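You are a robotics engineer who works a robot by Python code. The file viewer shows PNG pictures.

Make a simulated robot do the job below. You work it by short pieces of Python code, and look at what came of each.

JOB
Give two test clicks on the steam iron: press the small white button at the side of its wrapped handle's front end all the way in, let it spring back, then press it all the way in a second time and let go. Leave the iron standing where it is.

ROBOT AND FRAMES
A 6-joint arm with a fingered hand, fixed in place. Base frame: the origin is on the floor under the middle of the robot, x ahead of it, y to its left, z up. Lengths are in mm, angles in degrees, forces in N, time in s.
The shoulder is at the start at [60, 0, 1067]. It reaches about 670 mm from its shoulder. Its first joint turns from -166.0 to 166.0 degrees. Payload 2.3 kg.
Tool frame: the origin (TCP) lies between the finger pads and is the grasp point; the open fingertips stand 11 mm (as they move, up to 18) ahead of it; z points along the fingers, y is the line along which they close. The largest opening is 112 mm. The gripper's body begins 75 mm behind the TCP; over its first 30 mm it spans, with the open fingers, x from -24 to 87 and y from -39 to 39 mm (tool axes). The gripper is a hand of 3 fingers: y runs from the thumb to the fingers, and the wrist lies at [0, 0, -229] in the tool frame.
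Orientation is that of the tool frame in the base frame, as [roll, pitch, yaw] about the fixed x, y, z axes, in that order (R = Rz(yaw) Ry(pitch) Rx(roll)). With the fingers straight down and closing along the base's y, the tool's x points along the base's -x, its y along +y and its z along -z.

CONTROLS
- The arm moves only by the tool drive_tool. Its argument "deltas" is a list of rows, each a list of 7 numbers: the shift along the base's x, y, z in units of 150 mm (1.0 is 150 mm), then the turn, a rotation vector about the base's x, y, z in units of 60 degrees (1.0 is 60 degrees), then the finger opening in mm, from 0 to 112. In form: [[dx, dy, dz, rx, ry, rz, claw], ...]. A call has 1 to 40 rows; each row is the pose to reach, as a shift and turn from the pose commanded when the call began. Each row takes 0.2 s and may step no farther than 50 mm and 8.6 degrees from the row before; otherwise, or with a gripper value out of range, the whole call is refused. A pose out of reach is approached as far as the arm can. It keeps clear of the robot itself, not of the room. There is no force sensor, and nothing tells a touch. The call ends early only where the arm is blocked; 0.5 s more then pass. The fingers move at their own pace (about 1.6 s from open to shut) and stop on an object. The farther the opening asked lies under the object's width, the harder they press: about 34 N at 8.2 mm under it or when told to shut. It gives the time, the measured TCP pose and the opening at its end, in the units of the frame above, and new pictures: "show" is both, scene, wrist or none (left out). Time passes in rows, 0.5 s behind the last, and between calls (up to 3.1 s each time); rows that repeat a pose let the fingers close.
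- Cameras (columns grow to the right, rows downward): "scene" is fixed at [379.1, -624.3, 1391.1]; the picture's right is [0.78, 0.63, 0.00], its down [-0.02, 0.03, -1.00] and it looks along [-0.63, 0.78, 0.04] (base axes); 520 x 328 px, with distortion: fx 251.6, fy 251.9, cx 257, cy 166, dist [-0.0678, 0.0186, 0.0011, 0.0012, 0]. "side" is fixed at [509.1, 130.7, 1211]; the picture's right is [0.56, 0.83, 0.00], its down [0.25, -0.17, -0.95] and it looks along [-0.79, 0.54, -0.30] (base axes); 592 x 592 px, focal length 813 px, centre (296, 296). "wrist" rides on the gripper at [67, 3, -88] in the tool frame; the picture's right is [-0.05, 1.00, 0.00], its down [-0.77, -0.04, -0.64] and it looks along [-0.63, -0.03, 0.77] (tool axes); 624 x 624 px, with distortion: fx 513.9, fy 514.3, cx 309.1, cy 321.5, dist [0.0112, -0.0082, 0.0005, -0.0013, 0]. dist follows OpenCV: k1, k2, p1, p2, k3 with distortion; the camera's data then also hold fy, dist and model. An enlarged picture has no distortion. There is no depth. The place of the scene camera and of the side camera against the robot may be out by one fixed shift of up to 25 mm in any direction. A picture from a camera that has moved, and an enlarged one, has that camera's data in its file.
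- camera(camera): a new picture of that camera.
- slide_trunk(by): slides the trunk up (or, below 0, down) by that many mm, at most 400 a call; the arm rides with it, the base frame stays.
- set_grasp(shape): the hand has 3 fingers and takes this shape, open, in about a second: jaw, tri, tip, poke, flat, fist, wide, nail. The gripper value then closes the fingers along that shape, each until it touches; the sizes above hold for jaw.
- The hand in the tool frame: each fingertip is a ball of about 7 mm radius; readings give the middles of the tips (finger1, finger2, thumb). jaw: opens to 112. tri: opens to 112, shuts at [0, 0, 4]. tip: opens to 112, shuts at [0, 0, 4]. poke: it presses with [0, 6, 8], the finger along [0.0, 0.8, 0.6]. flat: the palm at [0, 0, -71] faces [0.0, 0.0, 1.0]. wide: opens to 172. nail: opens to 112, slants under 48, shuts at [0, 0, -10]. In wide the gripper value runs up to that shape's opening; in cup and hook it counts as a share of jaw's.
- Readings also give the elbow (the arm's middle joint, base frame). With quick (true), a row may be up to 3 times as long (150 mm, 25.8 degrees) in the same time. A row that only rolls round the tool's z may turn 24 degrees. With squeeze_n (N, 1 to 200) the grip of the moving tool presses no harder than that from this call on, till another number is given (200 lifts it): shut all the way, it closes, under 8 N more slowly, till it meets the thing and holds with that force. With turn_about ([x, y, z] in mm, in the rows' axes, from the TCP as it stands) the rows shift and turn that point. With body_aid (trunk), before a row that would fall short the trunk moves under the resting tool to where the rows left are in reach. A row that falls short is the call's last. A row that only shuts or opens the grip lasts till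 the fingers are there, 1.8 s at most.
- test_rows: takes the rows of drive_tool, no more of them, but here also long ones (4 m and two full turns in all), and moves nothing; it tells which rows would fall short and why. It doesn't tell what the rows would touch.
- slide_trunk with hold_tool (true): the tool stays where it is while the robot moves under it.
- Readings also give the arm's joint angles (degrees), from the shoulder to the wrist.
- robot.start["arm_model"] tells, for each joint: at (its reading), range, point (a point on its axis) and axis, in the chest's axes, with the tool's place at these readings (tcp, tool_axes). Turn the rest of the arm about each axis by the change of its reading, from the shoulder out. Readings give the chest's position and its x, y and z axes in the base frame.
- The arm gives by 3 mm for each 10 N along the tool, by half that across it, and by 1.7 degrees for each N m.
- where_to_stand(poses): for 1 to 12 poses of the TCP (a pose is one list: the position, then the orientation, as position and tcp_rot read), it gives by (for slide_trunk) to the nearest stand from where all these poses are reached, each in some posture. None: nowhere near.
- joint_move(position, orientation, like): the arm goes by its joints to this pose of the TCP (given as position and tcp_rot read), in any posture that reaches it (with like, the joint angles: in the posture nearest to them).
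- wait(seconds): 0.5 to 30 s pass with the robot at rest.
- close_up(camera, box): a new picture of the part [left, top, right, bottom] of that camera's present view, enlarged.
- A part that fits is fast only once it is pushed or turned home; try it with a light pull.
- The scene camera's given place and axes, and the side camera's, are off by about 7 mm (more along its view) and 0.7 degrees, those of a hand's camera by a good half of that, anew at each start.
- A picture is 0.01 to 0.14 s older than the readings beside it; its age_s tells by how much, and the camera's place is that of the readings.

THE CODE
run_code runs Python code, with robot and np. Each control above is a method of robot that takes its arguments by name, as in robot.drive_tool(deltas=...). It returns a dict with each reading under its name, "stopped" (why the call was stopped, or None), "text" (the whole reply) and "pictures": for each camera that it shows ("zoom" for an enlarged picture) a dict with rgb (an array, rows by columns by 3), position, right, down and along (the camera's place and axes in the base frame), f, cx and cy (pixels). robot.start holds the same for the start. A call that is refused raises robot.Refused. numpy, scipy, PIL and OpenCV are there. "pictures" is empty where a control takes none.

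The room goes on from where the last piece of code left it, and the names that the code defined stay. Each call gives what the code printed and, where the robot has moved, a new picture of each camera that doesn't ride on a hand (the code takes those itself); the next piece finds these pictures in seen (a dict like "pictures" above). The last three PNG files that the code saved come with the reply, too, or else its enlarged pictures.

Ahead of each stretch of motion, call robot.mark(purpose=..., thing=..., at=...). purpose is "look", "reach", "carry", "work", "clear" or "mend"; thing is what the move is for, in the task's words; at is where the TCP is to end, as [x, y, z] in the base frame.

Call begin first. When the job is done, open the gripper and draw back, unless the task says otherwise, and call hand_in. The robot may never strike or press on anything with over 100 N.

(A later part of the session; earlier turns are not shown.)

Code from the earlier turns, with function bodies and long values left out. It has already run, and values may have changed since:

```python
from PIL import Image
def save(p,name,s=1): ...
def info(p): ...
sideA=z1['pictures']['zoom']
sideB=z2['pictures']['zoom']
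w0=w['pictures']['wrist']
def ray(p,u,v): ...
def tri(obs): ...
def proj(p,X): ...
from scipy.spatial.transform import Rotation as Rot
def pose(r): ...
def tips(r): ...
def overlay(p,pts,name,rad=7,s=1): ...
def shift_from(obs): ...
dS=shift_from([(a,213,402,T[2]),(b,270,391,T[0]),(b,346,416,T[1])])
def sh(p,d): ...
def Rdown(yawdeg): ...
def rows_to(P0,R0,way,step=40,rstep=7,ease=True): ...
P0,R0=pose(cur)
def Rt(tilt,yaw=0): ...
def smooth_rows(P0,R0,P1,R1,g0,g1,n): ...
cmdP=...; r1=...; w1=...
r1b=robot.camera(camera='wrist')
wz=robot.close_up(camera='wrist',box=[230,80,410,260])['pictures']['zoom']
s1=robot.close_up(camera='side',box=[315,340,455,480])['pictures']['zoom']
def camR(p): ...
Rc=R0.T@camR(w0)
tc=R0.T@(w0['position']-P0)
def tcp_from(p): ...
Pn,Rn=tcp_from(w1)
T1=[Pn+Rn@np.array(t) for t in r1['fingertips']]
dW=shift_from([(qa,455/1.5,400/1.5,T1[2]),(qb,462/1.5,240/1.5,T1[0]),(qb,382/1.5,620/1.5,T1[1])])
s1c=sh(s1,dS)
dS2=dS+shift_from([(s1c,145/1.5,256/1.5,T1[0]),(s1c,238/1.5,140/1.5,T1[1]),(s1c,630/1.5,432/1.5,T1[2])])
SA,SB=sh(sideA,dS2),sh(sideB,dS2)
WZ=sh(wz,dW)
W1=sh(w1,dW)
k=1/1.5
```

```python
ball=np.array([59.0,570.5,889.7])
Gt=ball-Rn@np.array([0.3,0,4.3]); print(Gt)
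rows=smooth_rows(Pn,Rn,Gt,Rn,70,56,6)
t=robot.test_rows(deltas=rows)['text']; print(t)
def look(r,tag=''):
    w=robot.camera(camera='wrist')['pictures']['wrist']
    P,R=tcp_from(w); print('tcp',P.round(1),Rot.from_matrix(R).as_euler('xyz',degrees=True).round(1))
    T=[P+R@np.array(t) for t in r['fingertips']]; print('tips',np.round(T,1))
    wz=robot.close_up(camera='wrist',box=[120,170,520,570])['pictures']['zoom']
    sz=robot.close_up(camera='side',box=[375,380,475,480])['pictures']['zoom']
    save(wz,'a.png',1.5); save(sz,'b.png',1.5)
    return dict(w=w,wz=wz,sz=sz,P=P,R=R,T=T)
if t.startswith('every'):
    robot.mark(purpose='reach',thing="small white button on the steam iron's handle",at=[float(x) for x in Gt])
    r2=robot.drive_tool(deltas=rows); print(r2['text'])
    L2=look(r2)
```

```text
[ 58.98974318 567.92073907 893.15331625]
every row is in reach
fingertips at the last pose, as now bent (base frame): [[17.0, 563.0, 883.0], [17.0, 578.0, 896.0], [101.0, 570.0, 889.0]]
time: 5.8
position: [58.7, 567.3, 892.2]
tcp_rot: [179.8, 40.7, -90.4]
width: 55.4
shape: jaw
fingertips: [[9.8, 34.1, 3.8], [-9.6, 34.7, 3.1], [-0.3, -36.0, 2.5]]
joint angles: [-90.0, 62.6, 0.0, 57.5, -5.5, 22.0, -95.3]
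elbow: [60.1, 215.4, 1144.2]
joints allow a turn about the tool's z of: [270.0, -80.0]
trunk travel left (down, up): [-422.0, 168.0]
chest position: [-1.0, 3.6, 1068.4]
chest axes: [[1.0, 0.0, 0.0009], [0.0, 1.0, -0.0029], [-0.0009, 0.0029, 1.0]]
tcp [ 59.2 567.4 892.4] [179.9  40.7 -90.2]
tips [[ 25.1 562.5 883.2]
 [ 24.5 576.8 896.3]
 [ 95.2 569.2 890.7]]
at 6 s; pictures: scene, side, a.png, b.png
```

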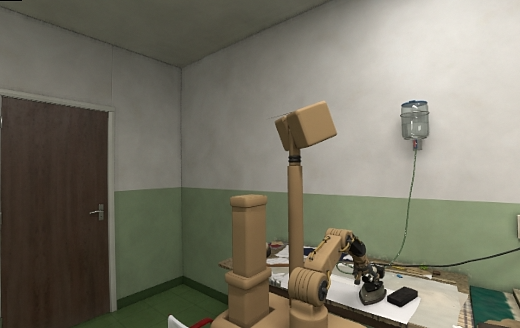

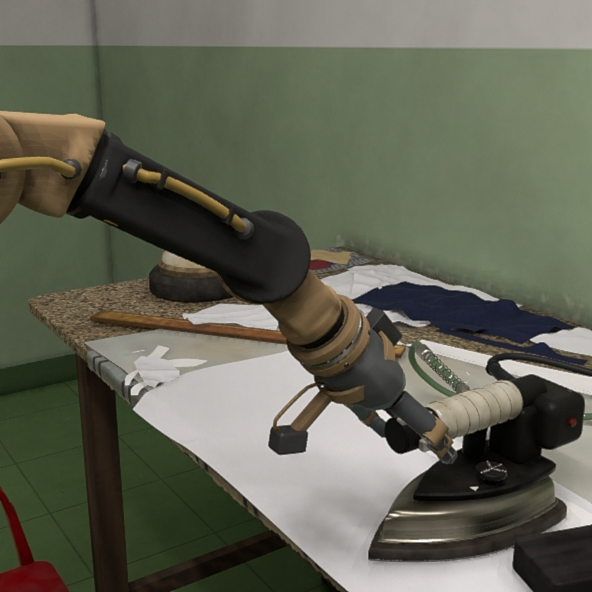

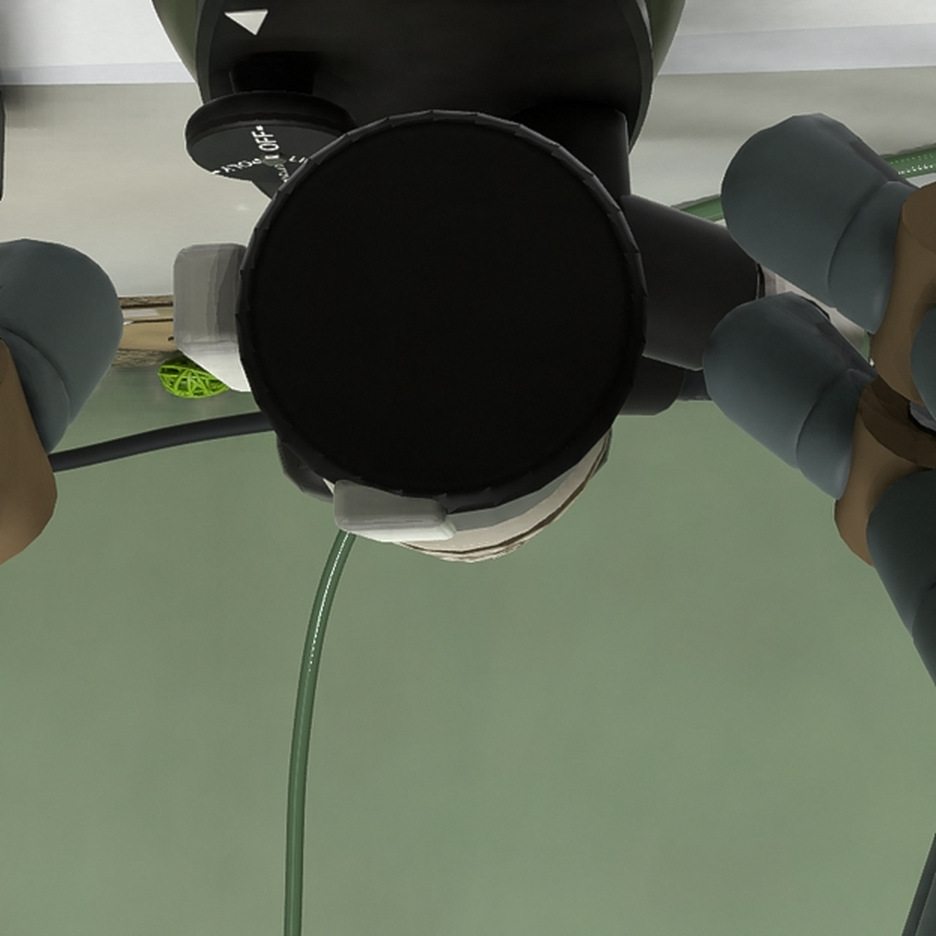

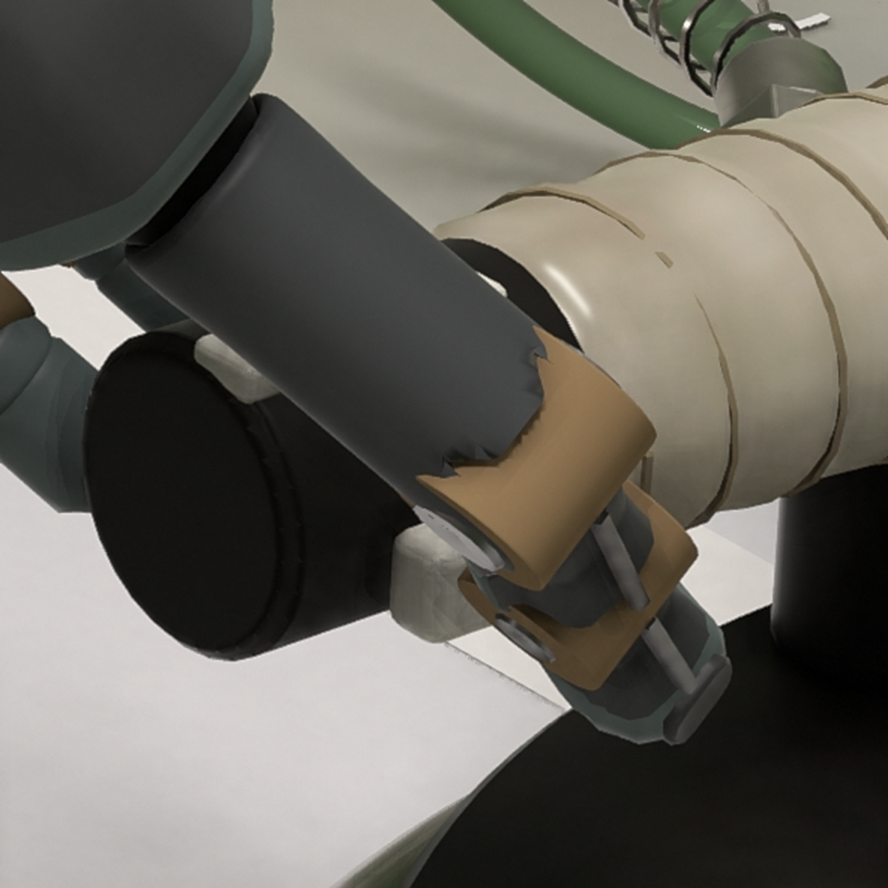

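```python
robot.mark(purpose='work',thing="small white button on the steam iron's handle (first press)",at=[float(x) for x in Gt])
r3=robot.drive_tool(deltas=[[0,0,0,0,0,0,42],[0,0,0,0,0,0,22]],squeeze_n=15); print(r3['text'])
L3=look(r3)
```

```text
time: 7.3
position: [58.4, 567.2, 892.6]
tcp_rot: [179.8, 40.8, -90.4]
width: 37.4
shape: jaw
fingertips: [[10.2, 20.5, 4.2], [-10.3, 24.9, 4.9], [-0.6, -28.5, 2.8]]
joint angles: [-90.0, 62.5, 0.0, 57.7, -5.4, 21.8, -95.3]
elbow: [60.1, 215.4, 1144.2]
joints allow a turn about the tool's z of: [270.0, -80.0]
trunk travel left (down, up): [-422.0, 168.0]
chest position: [-1.1, 3.4, 1068.4]
chest axes: [[1.0, 0.0, 0.001], [0.0, 1.0, -0.0028], [-0.001, 0.0028, 1.0]]
tcp [ 60.  567.7 892.3] [-179.9   40.8  -90.1]
tips [[ 39.5 562.7 882.5]
 [ 35.2 578.7 895.3]
 [ 88.5 569.9 890.6]]
at 7 s; pictures: scene, side, a.png, b.png
```

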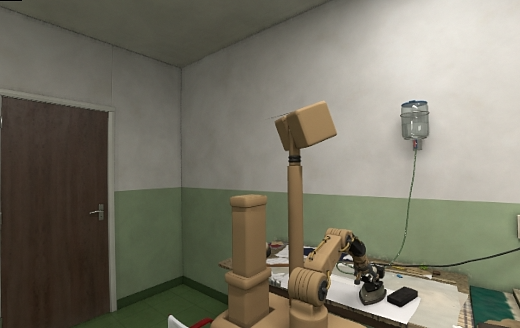

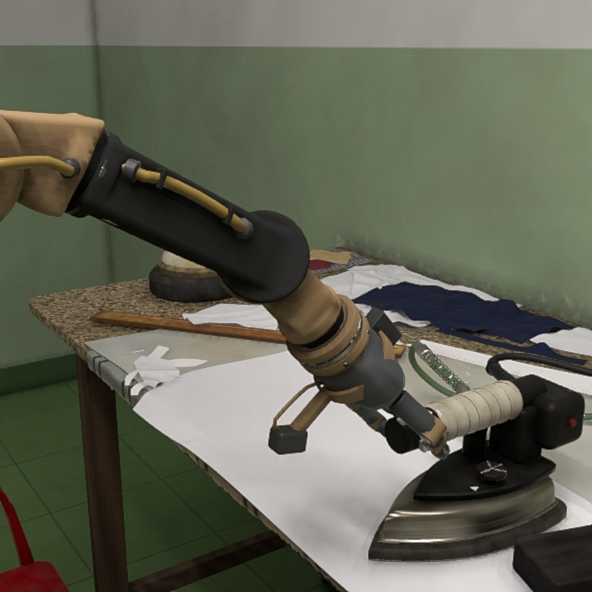

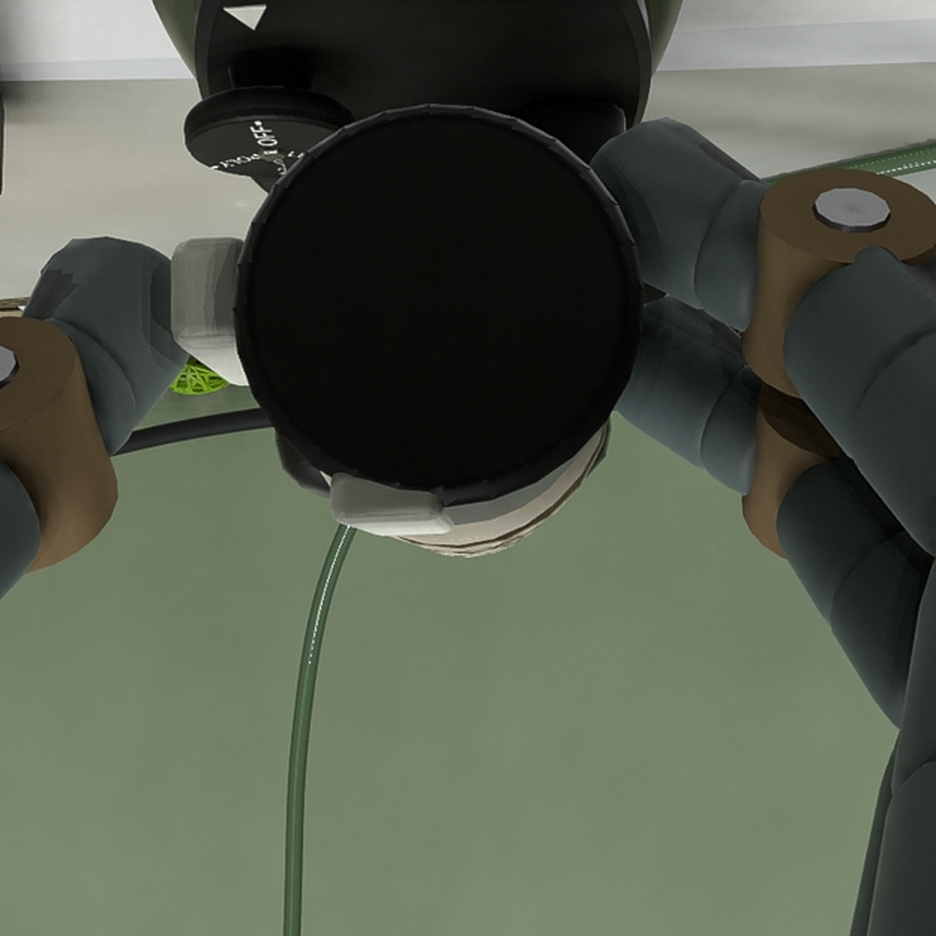

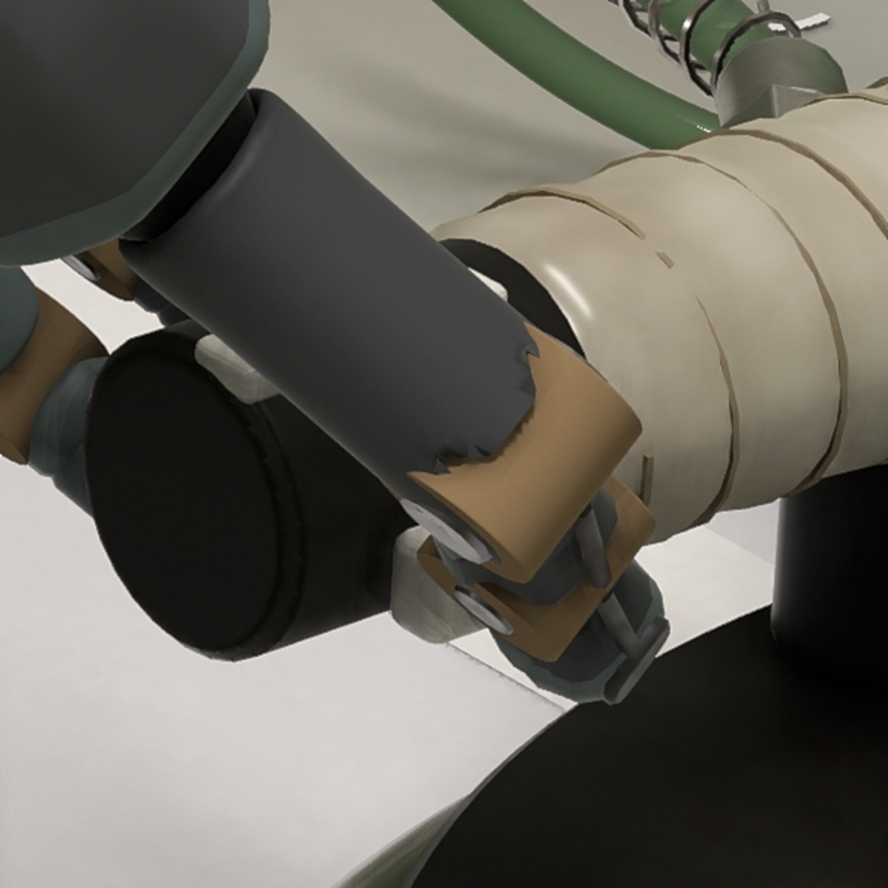

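```python
L3b=look(r3)
print(robot.camera(camera='wrist')['text'])
```

```text
tcp [ 60.  567.7 892.3] [-179.9   40.8  -90.1]
tips [[ 39.5 562.7 882.5]
 [ 35.2 578.7 895.3]
 [ 88.5 569.9 890.6]]
taken
at 7 s; pictures: a.png, b.png
```

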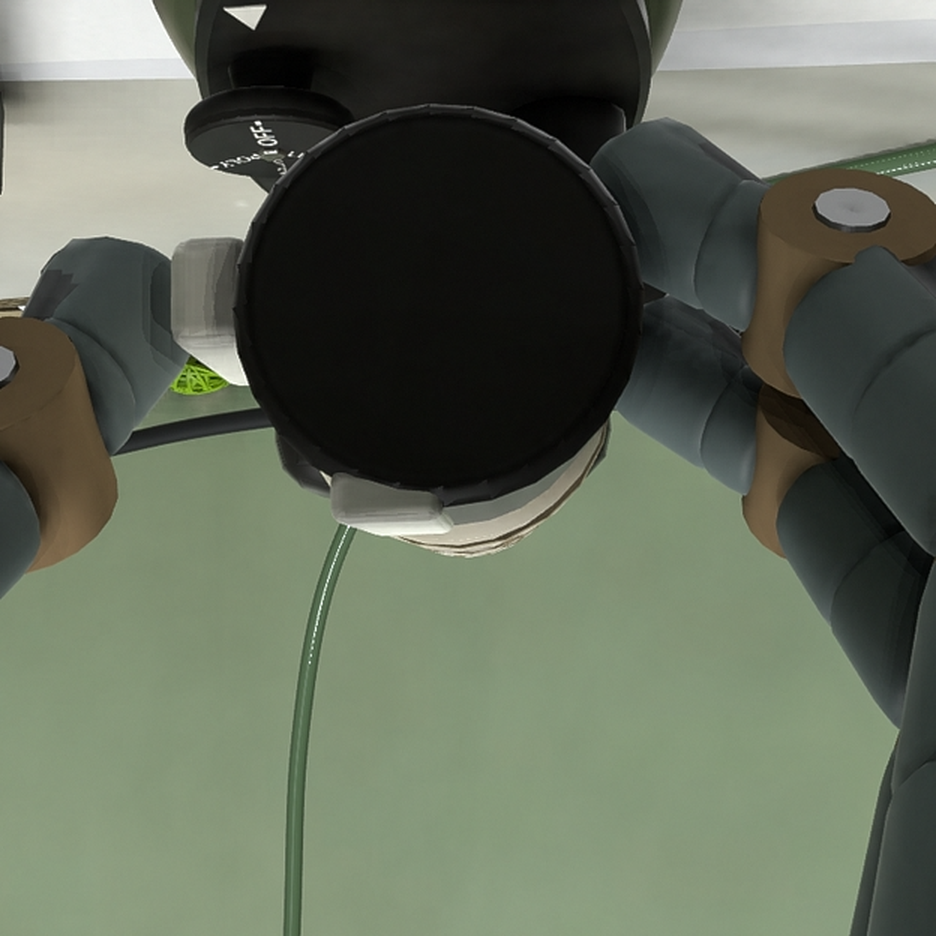

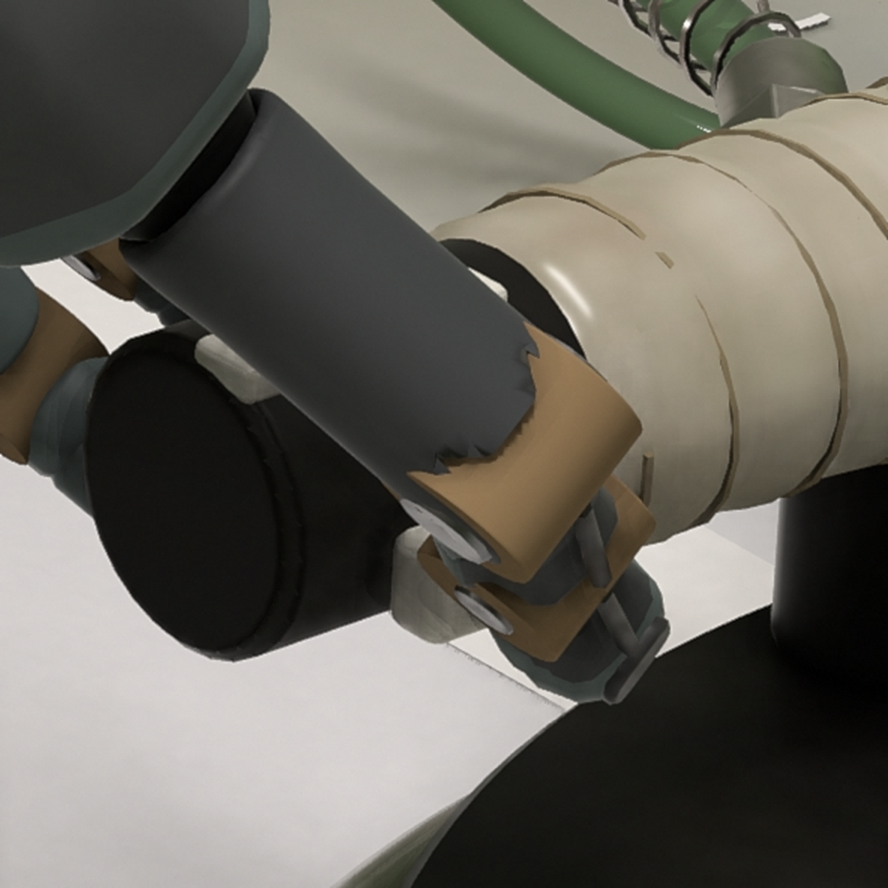

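```python
r4=robot.drive_tool(deltas=[[0,0,0,0,0,0,0]]*2,squeeze_n=25); print(r4['text'])
L4=look(r4)
```

```text
time: 7.9
position: [58.0, 566.8, 891.7]
tcp_rot: [179.9, 40.8, -90.4]
width: 31.6
shape: jaw
fingertips: [[9.7, 17.9, 4.3], [-10.8, 22.0, 4.2], [-0.2, -23.1, 1.7]]
joint angles: [-90.1, 62.6, 0.0, 57.6, -5.5, 21.7, -95.1]
elbow: [60.1, 215.4, 1144.2]
joints allow a turn about the tool's z of: [270.0, -80.0]
trunk travel left (down, up): [-422.0, 168.0]
chest position: [-1.2, 3.7, 1067.4]
chest axes: [[1.0, 0.0001, 0.0012], [-0.0001, 1.0, -0.0031], [-0.0012, 0.0031, 1.0]]
tcp [ 59.3 568.9 891.6] [-180.    40.8  -90.2]
tips [[ 41.4 564.4 882. ]
 [ 37.4 579.9 895.4]
 [ 82.4 570.1 890.4]]
at 8 s; pictures: scene, side, a.png, b.png
```

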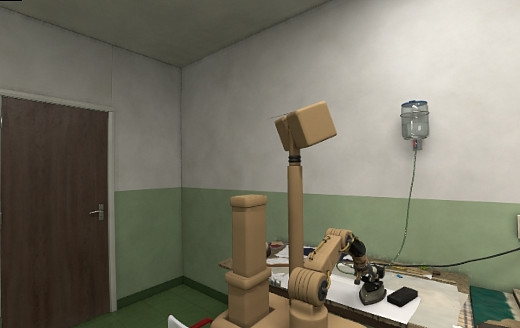

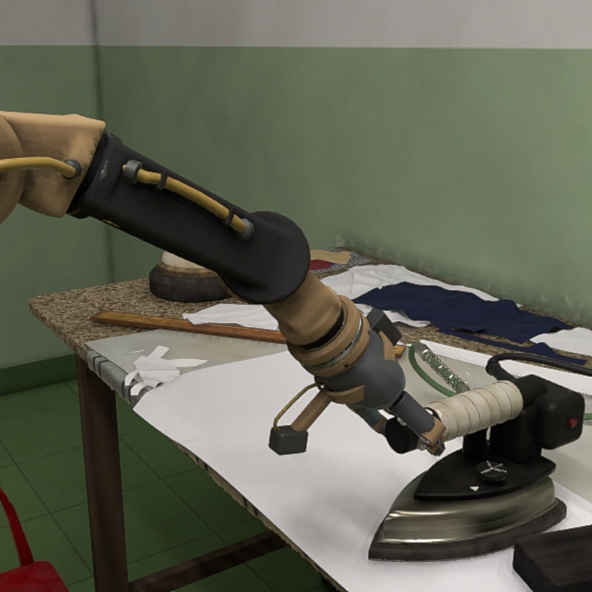

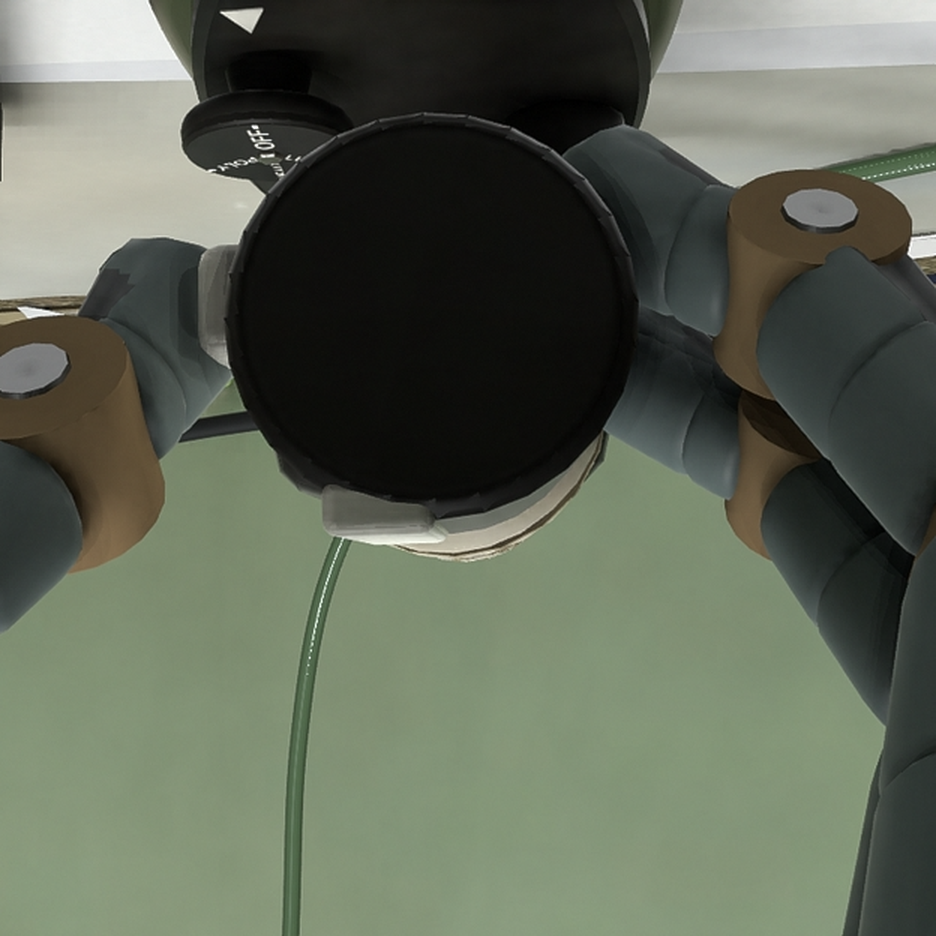

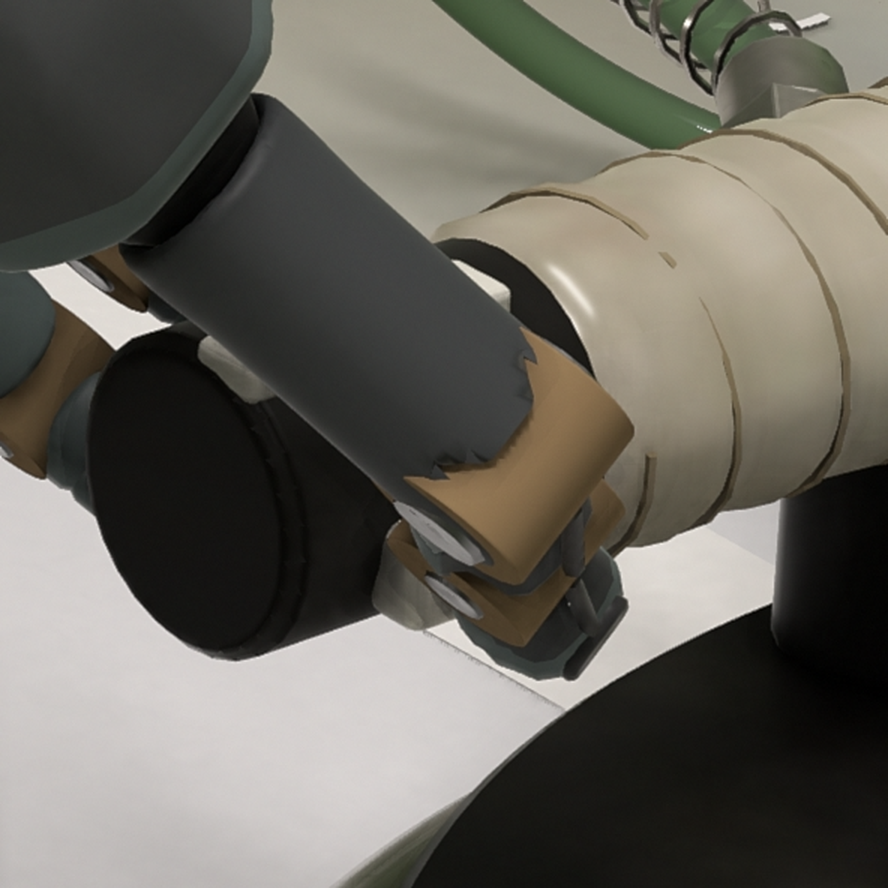

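```python
def btn_zoom(): return robot.close_up(camera='wrist',box=[170,250,290,370])['pictures']['zoom']
b4=btn_zoom()
r5=robot.drive_tool(deltas=[[0,0,0,0,0,0,0]]*2,squeeze_n=32); print(r5['text'])
L5=look(r5); b5=btn_zoom()
Image.fromarray(np.hstack([b4['rgb'],b5['rgb']])).save('c.png')
```

```text
time: 8.6
position: [58.2, 567.0, 891.6]
tcp_rot: [179.9, 40.9, -90.0]
width: 31.4
shape: jaw
fingertips: [[9.7, 17.9, 4.3], [-9.8, 20.8, 4.2], [0.1, -22.0, 1.9]]
joint angles: [-90.0, 62.7, 0.0, 57.5, -5.4, 21.7, -95.4]
elbow: [60.1, 215.4, 1144.2]
joints allow a turn about the tool's z of: [270.0, -80.0]
trunk travel left (down, up): [-422.0, 168.0]
chest position: [-1.2, 3.7, 1067.5]
chest axes: [[1.0, 0.0, 0.0012], [0.0, 1.0, -0.0031], [-0.0012, 0.0031, 1.0]]
tcp [ 58.4 568.5 891. ] [-179.9   40.9  -90. ]
tips [[ 40.5 564.  881.4]
 [ 37.6 578.7 894.3]
 [ 80.4 569.7 889.6]]
at 9 s; pictures: scene, side, a.png, b.png, c.png
```

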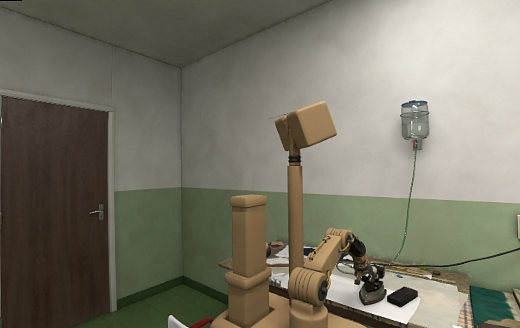

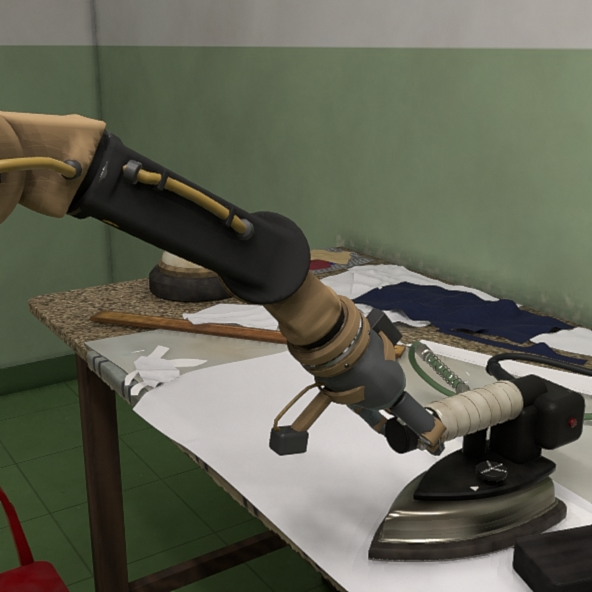

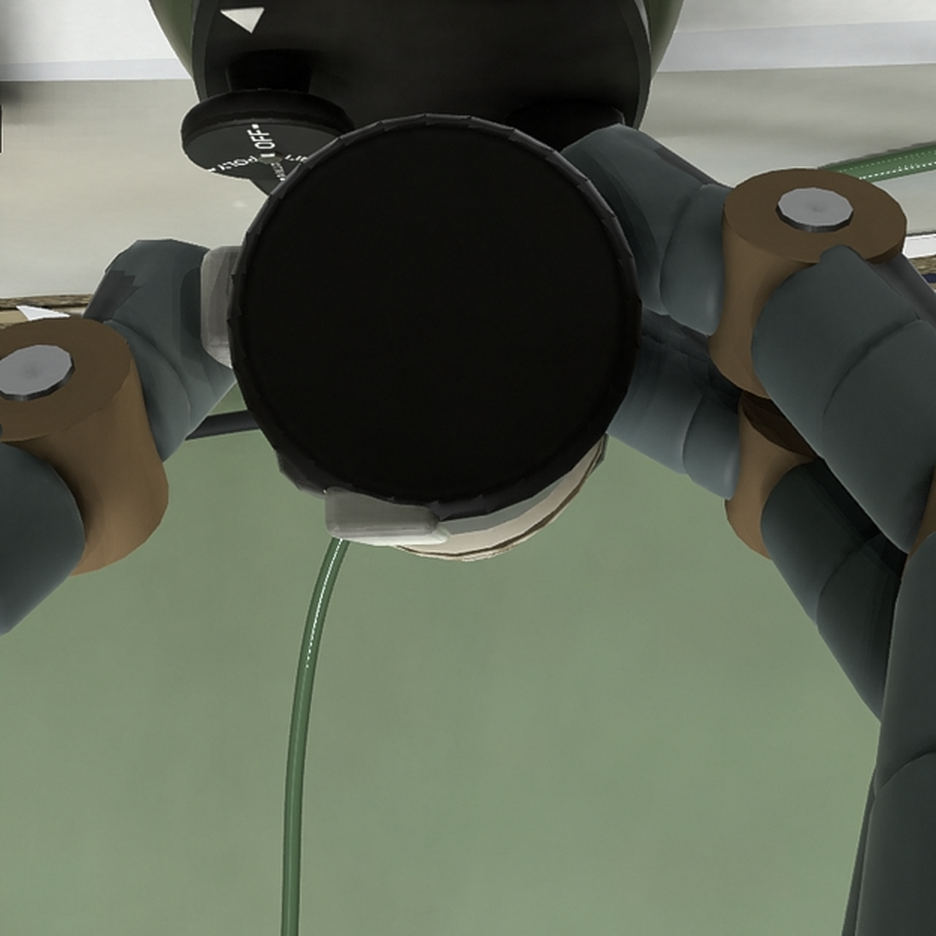

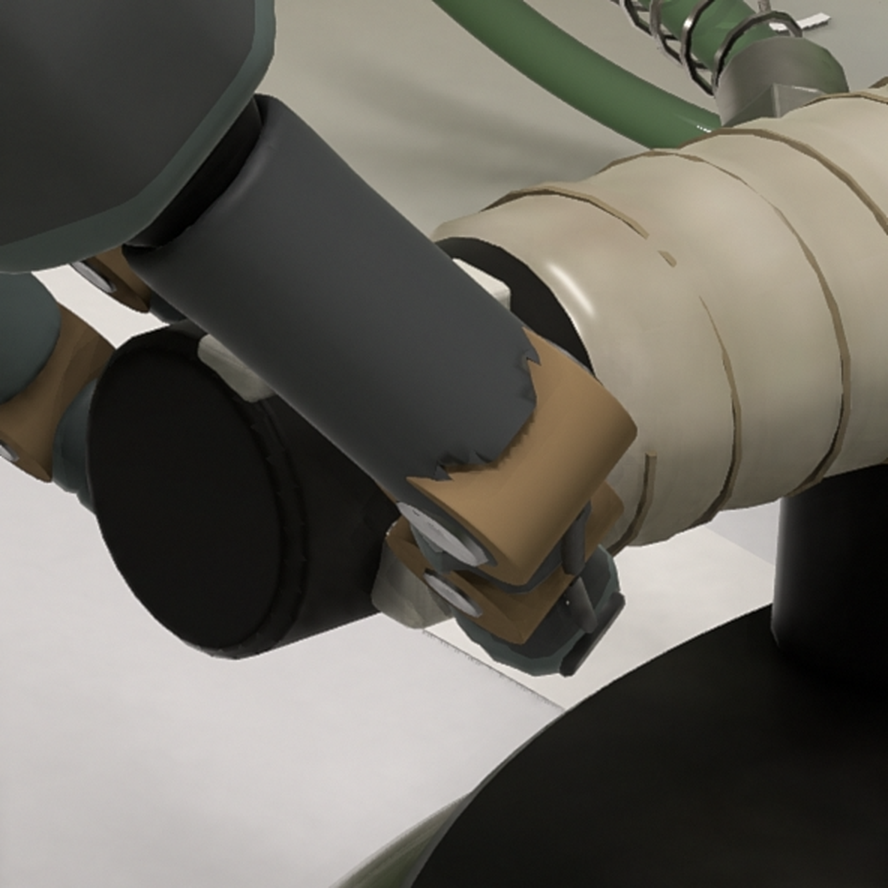

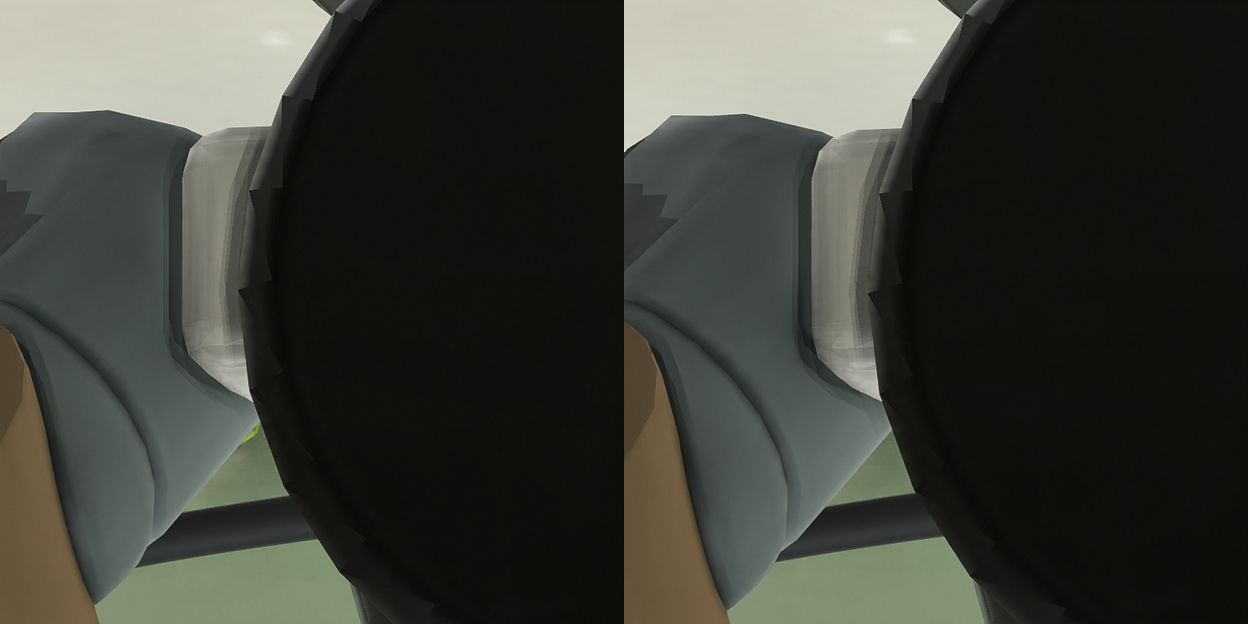

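```python
robot.mark(purpose='work',thing="small white button on the steam iron's handle (let it spring back)",at=[float(x) for x in Gt])
r6=robot.drive_tool(deltas=[[0,0,0,0,0,0,50]]); print(r6['text'])
L6=look(r6)
```

```text
time: 10.1
position: [57.9, 568.4, 893.0]
tcp_rot: [179.8, 40.8, -90.2]
width: 50.6
shape: jaw
fingertips: [[9.7, 31.8, 3.2], [-11.2, 31.7, 3.6], [-0.1, -32.8, 4.9]]
joint angles: [-90.0, 62.8, 0.0, 57.2, -5.7, 22.1, -95.3]
elbow: [60.4, 217.4, 1144.7]
joints allow a turn about the tool's z of: [270.0, -80.0]
trunk travel left (down, up): [-422.0, 168.0]
chest position: [-0.9, 3.4, 1067.5]
chest axes: [[1.0, 0.0, 0.0009], [0.0, 1.0, -0.0028], [-0.0009, 0.0028, 1.0]]
tcp [ 58.2 569.3 892.1] [-179.9   40.7  -90.1]
tips [[ 26.4 564.1 883.3]
 [ 26.5 580.2 896.6]
 [ 91.  572.5 888.5]]
at 10 s; pictures: scene, side, a.png, b.png
```

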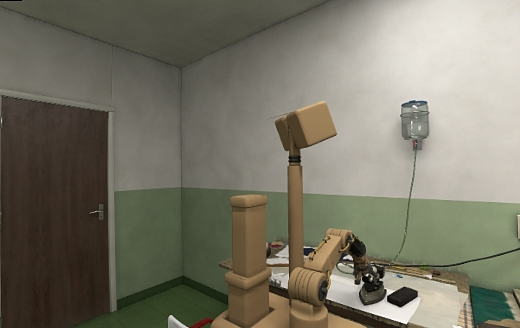

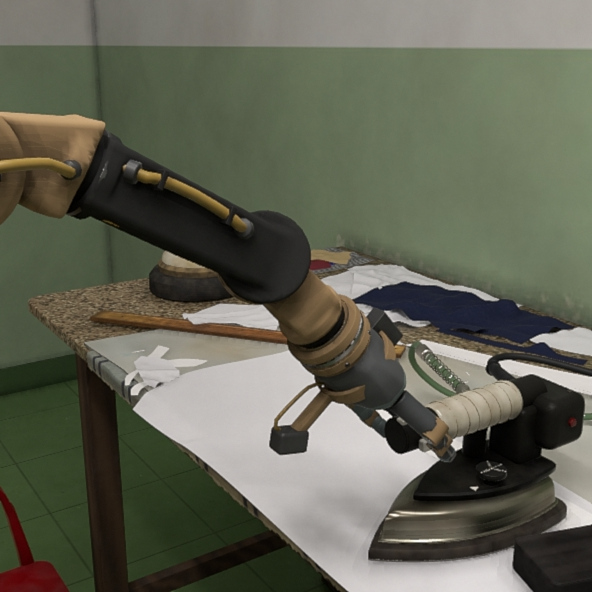

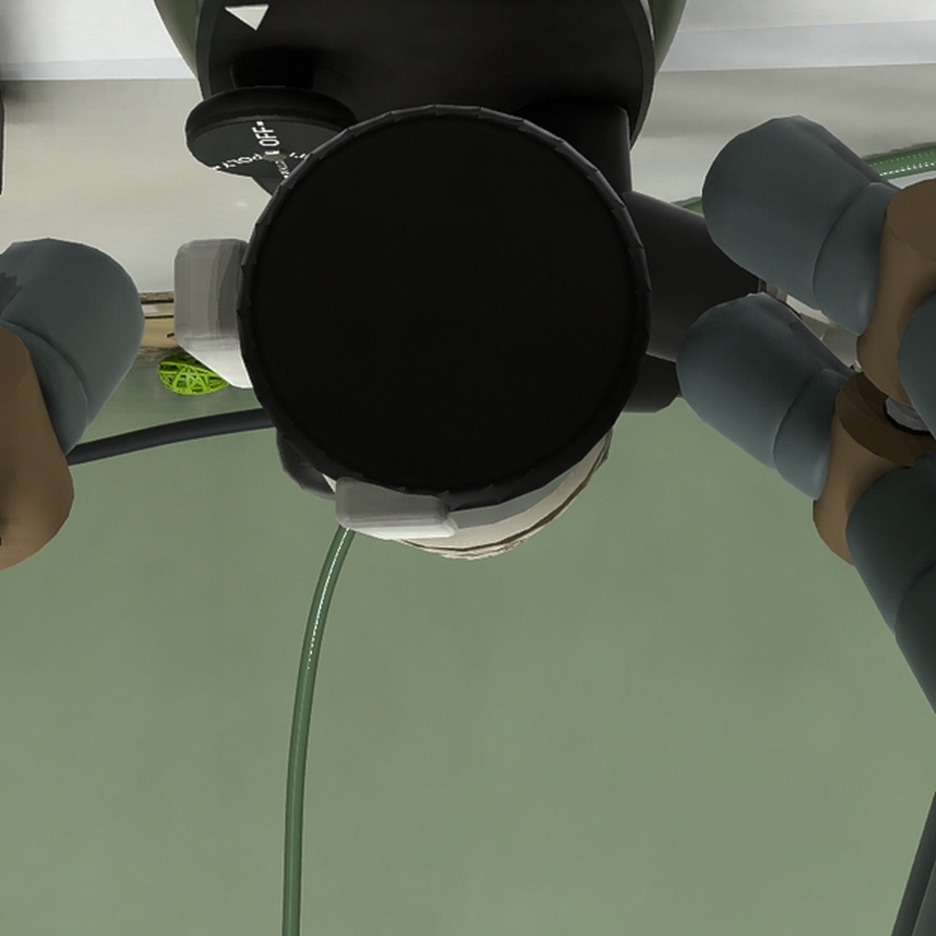

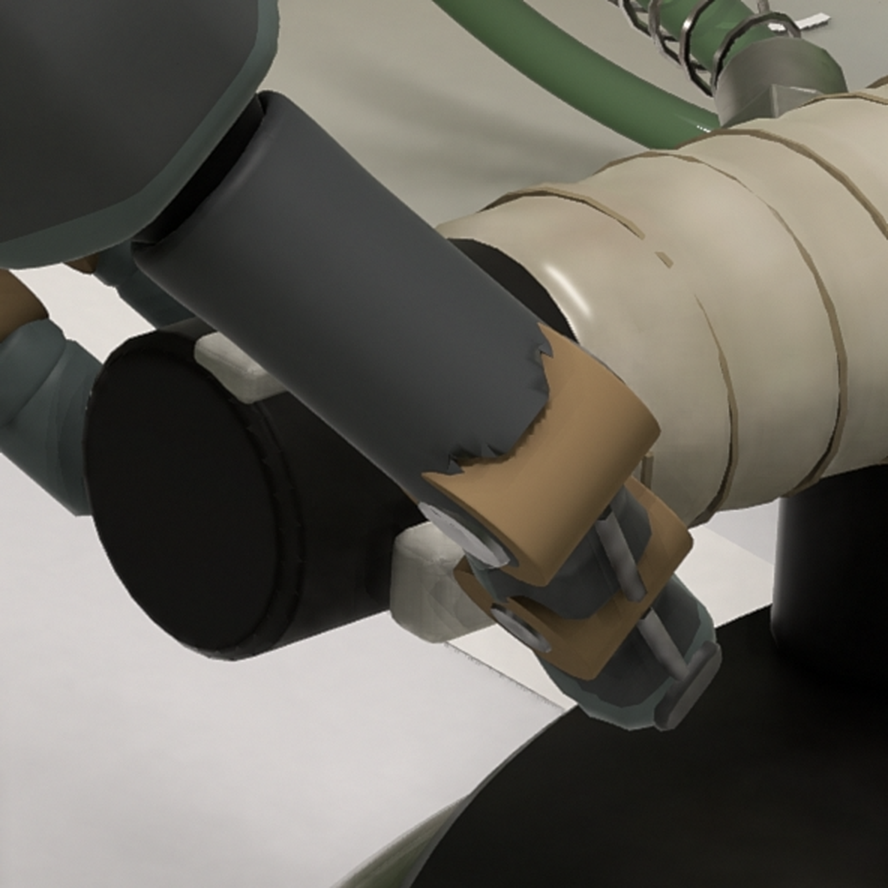

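```python
robot.mark(purpose='work',thing="small white button on the steam iron's handle (second press)",at=[float(x) for x in Gt])
r7=robot.drive_tool(deltas=[[0,0,0,0,0,0,0]]*2,squeeze_n=25); print(r7['text'])
L7=look(r7); b7=btn_zoom()
Image.fromarray(np.hstack([b5['rgb'],b7['rgb']])).save('c.png')
```

```text
time: 12.3
position: [57.4, 568.9, 892.6]
tcp_rot: [179.9, 40.9, -90.0]
width: 30.0
shape: jaw
fingertips: [[10.4, 18.2, 3.1], [-9.7, 22.0, 4.3], [-1.2, -23.0, 3.4]]
joint angles: [-90.1, 62.7, 0.0, 57.4, -5.8, 21.8, -95.1]
elbow: [60.0, 217.2, 1143.1]
joints allow a turn about the tool's z of: [270.0, -70.0]
trunk travel left (down, up): [-422.0, 168.0]
chest position: [-0.9, 4.0, 1067.4]
chest axes: [[1.0, 0.0, 0.0009], [0.0, 1.0, -0.0034], [-0.0009, 0.0034, 1.0]]
tcp [ 57.7 569.7 891.7] [-179.8   40.8  -90. ]
tips [[ 39.5 563.9 882.6]
 [ 35.7 579.9 894.8]
 [ 80.7 572.8 890. ]]
at 12 s; pictures: scene, side, a.png, b.png, c.png
```

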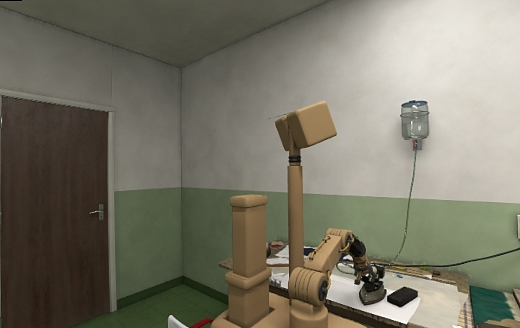

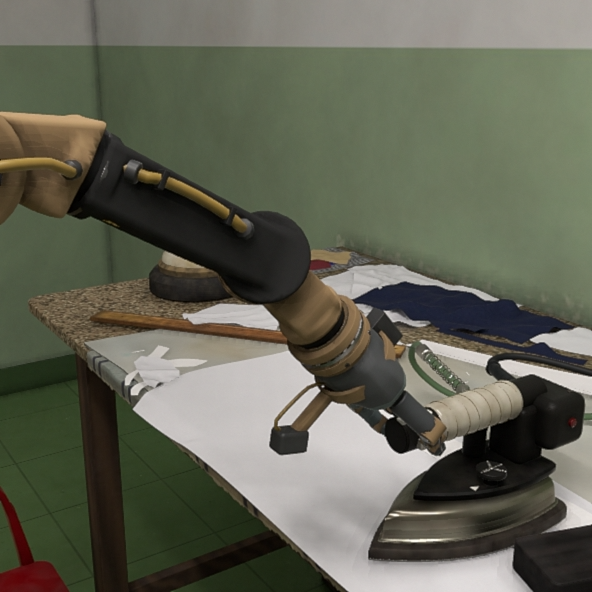

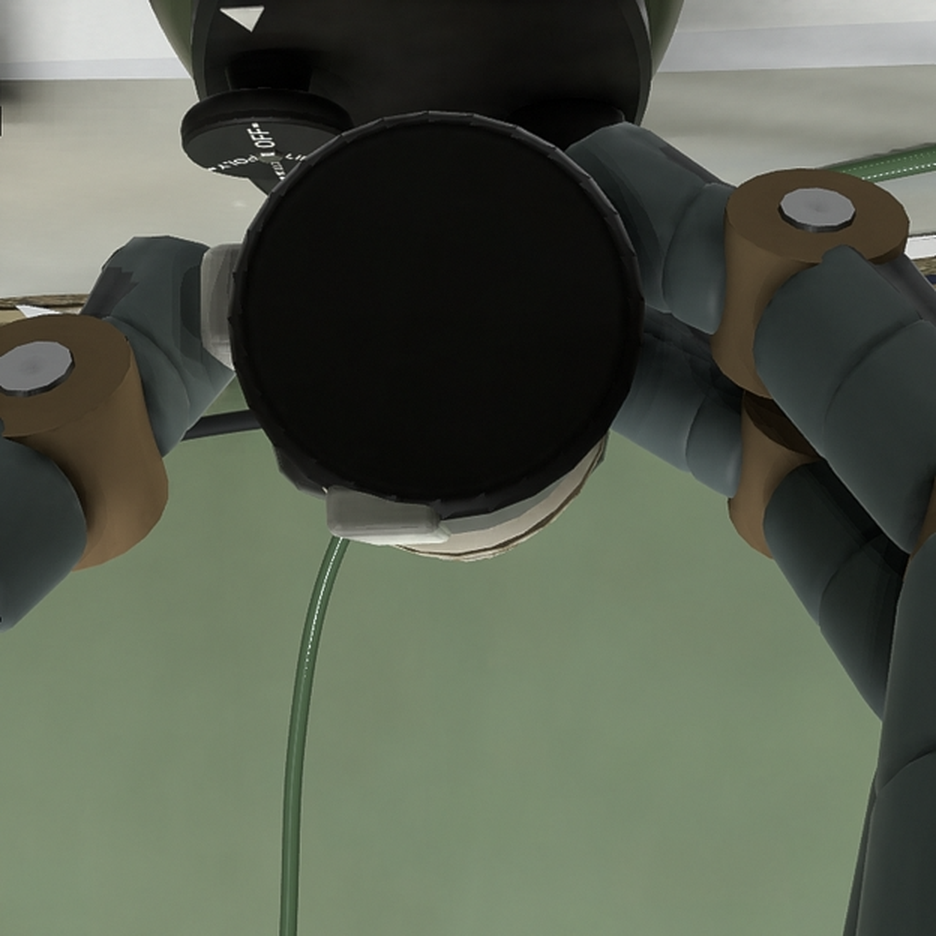

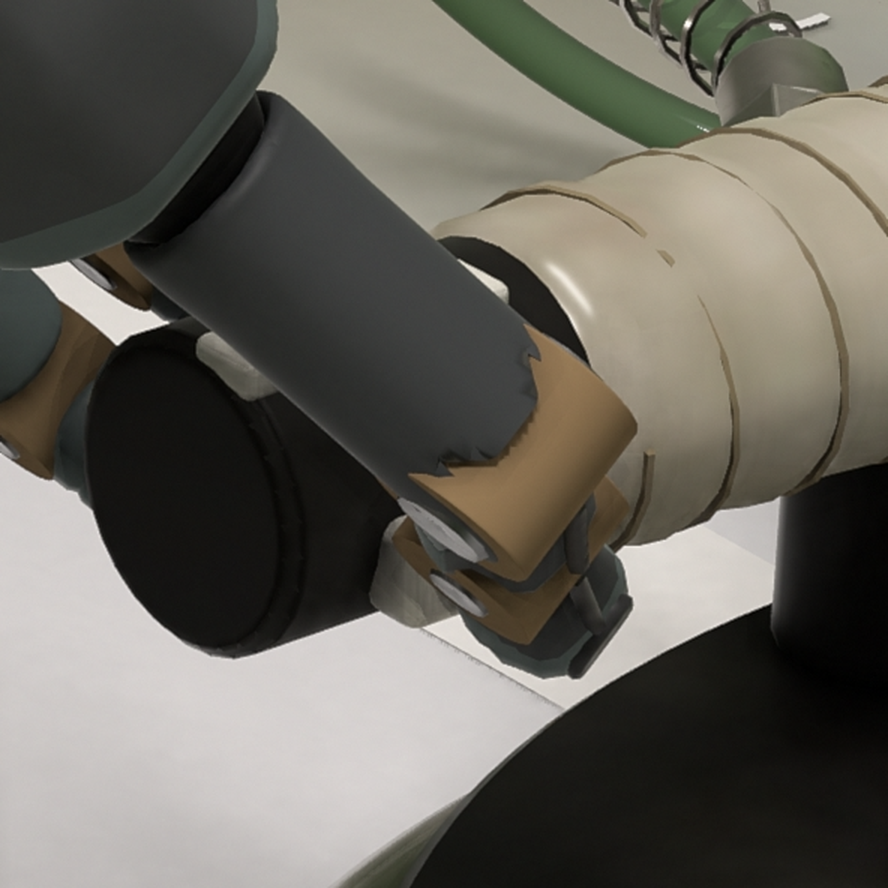

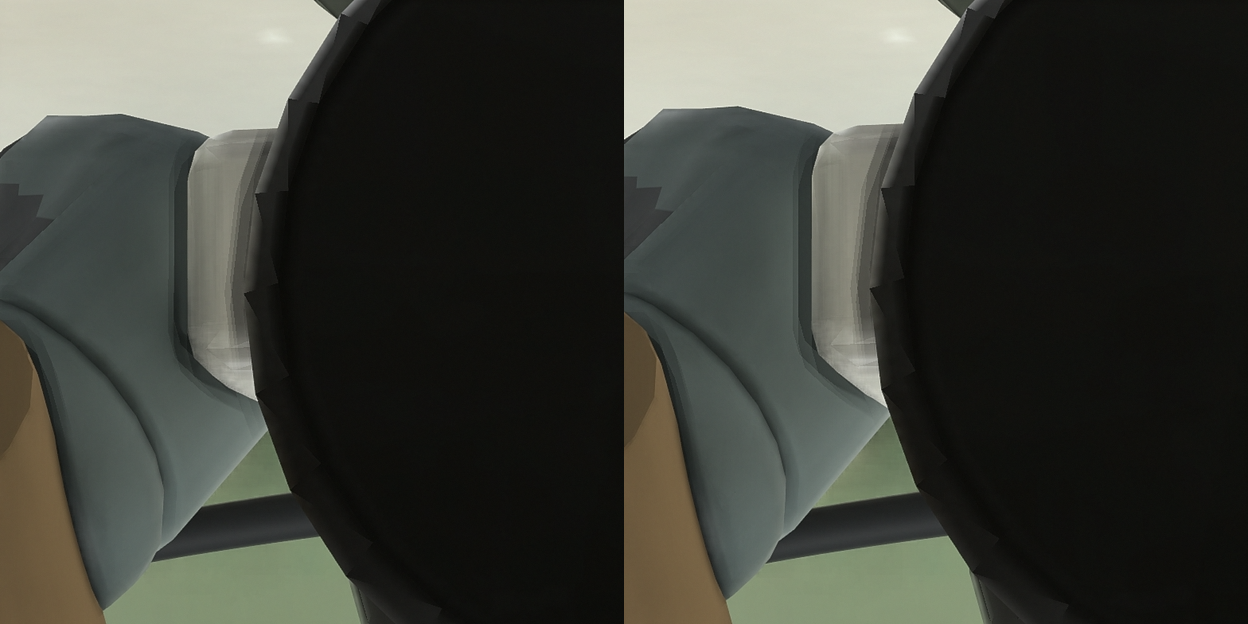

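```python
Pc,Rc7=L7['P'],L7['R']; back=Pc-Rc7[:,2]*110
rows=[[0,0,0,0,0,0,58]]+smooth_rows(Pc,Rc7,back,Rc7,58,90,7)
t=robot.test_rows(deltas=rows)['text']; print(t)
if t.startswith('every'):
    robot.mark(purpose='clear',thing="steam iron",at=[float(x) for x in back])
    r8=robot.drive_tool(deltas=rows); print(r8['text'])
    eA=robot.close_up(camera='side',box=[360,340,592,572])['pictures']['zoom']
    eB=robot.close_up(camera='side',box=[375,380,475,480])['pictures']['zoom']
    Image.fromarray(np.hstack([sideA['rgb'],eA['rgb']])).save('a.png')
    Image.fromarray(np.hstack([sideB['rgb'],eB['rgb']])).save('b.png')
    save(robot.camera(camera='wrist')['pictures']['wrist'],'c.png')
```

```text
every row is in reach
fingertips at the last pose, as now bent (base frame): [[41.0, 491.0, 966.0], [37.0, 506.0, 979.0], [82.0, 498.0, 973.0]]
time: 16.0
position: [59.1, 496.3, 974.8]
tcp_rot: [179.9, 40.8, -90.2]
width: 89.2
shape: jaw
fingertips: [[10.3, 51.3, 4.4], [-10.3, 52.5, 4.0], [0.4, -51.4, 4.1]]
joint angles: [-90.1, 33.5, 0.0, 90.2, -4.6, 17.7, -94.1]
elbow: [60.8, 151.8, 1240.8]
joints allow a turn about the tool's z of: [270.0, -80.0]
trunk travel left (down, up): [-422.0, 168.0]
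chest position: [-1.9, 2.4, 1067.1]
chest axes: [[1.0, 0.0, 0.0009], [0.0, 1.0, -0.0025], [-0.0009, 0.0025, 1.0]]
at 16 s; pictures: scene, side, a.png, b.png, c.png
```

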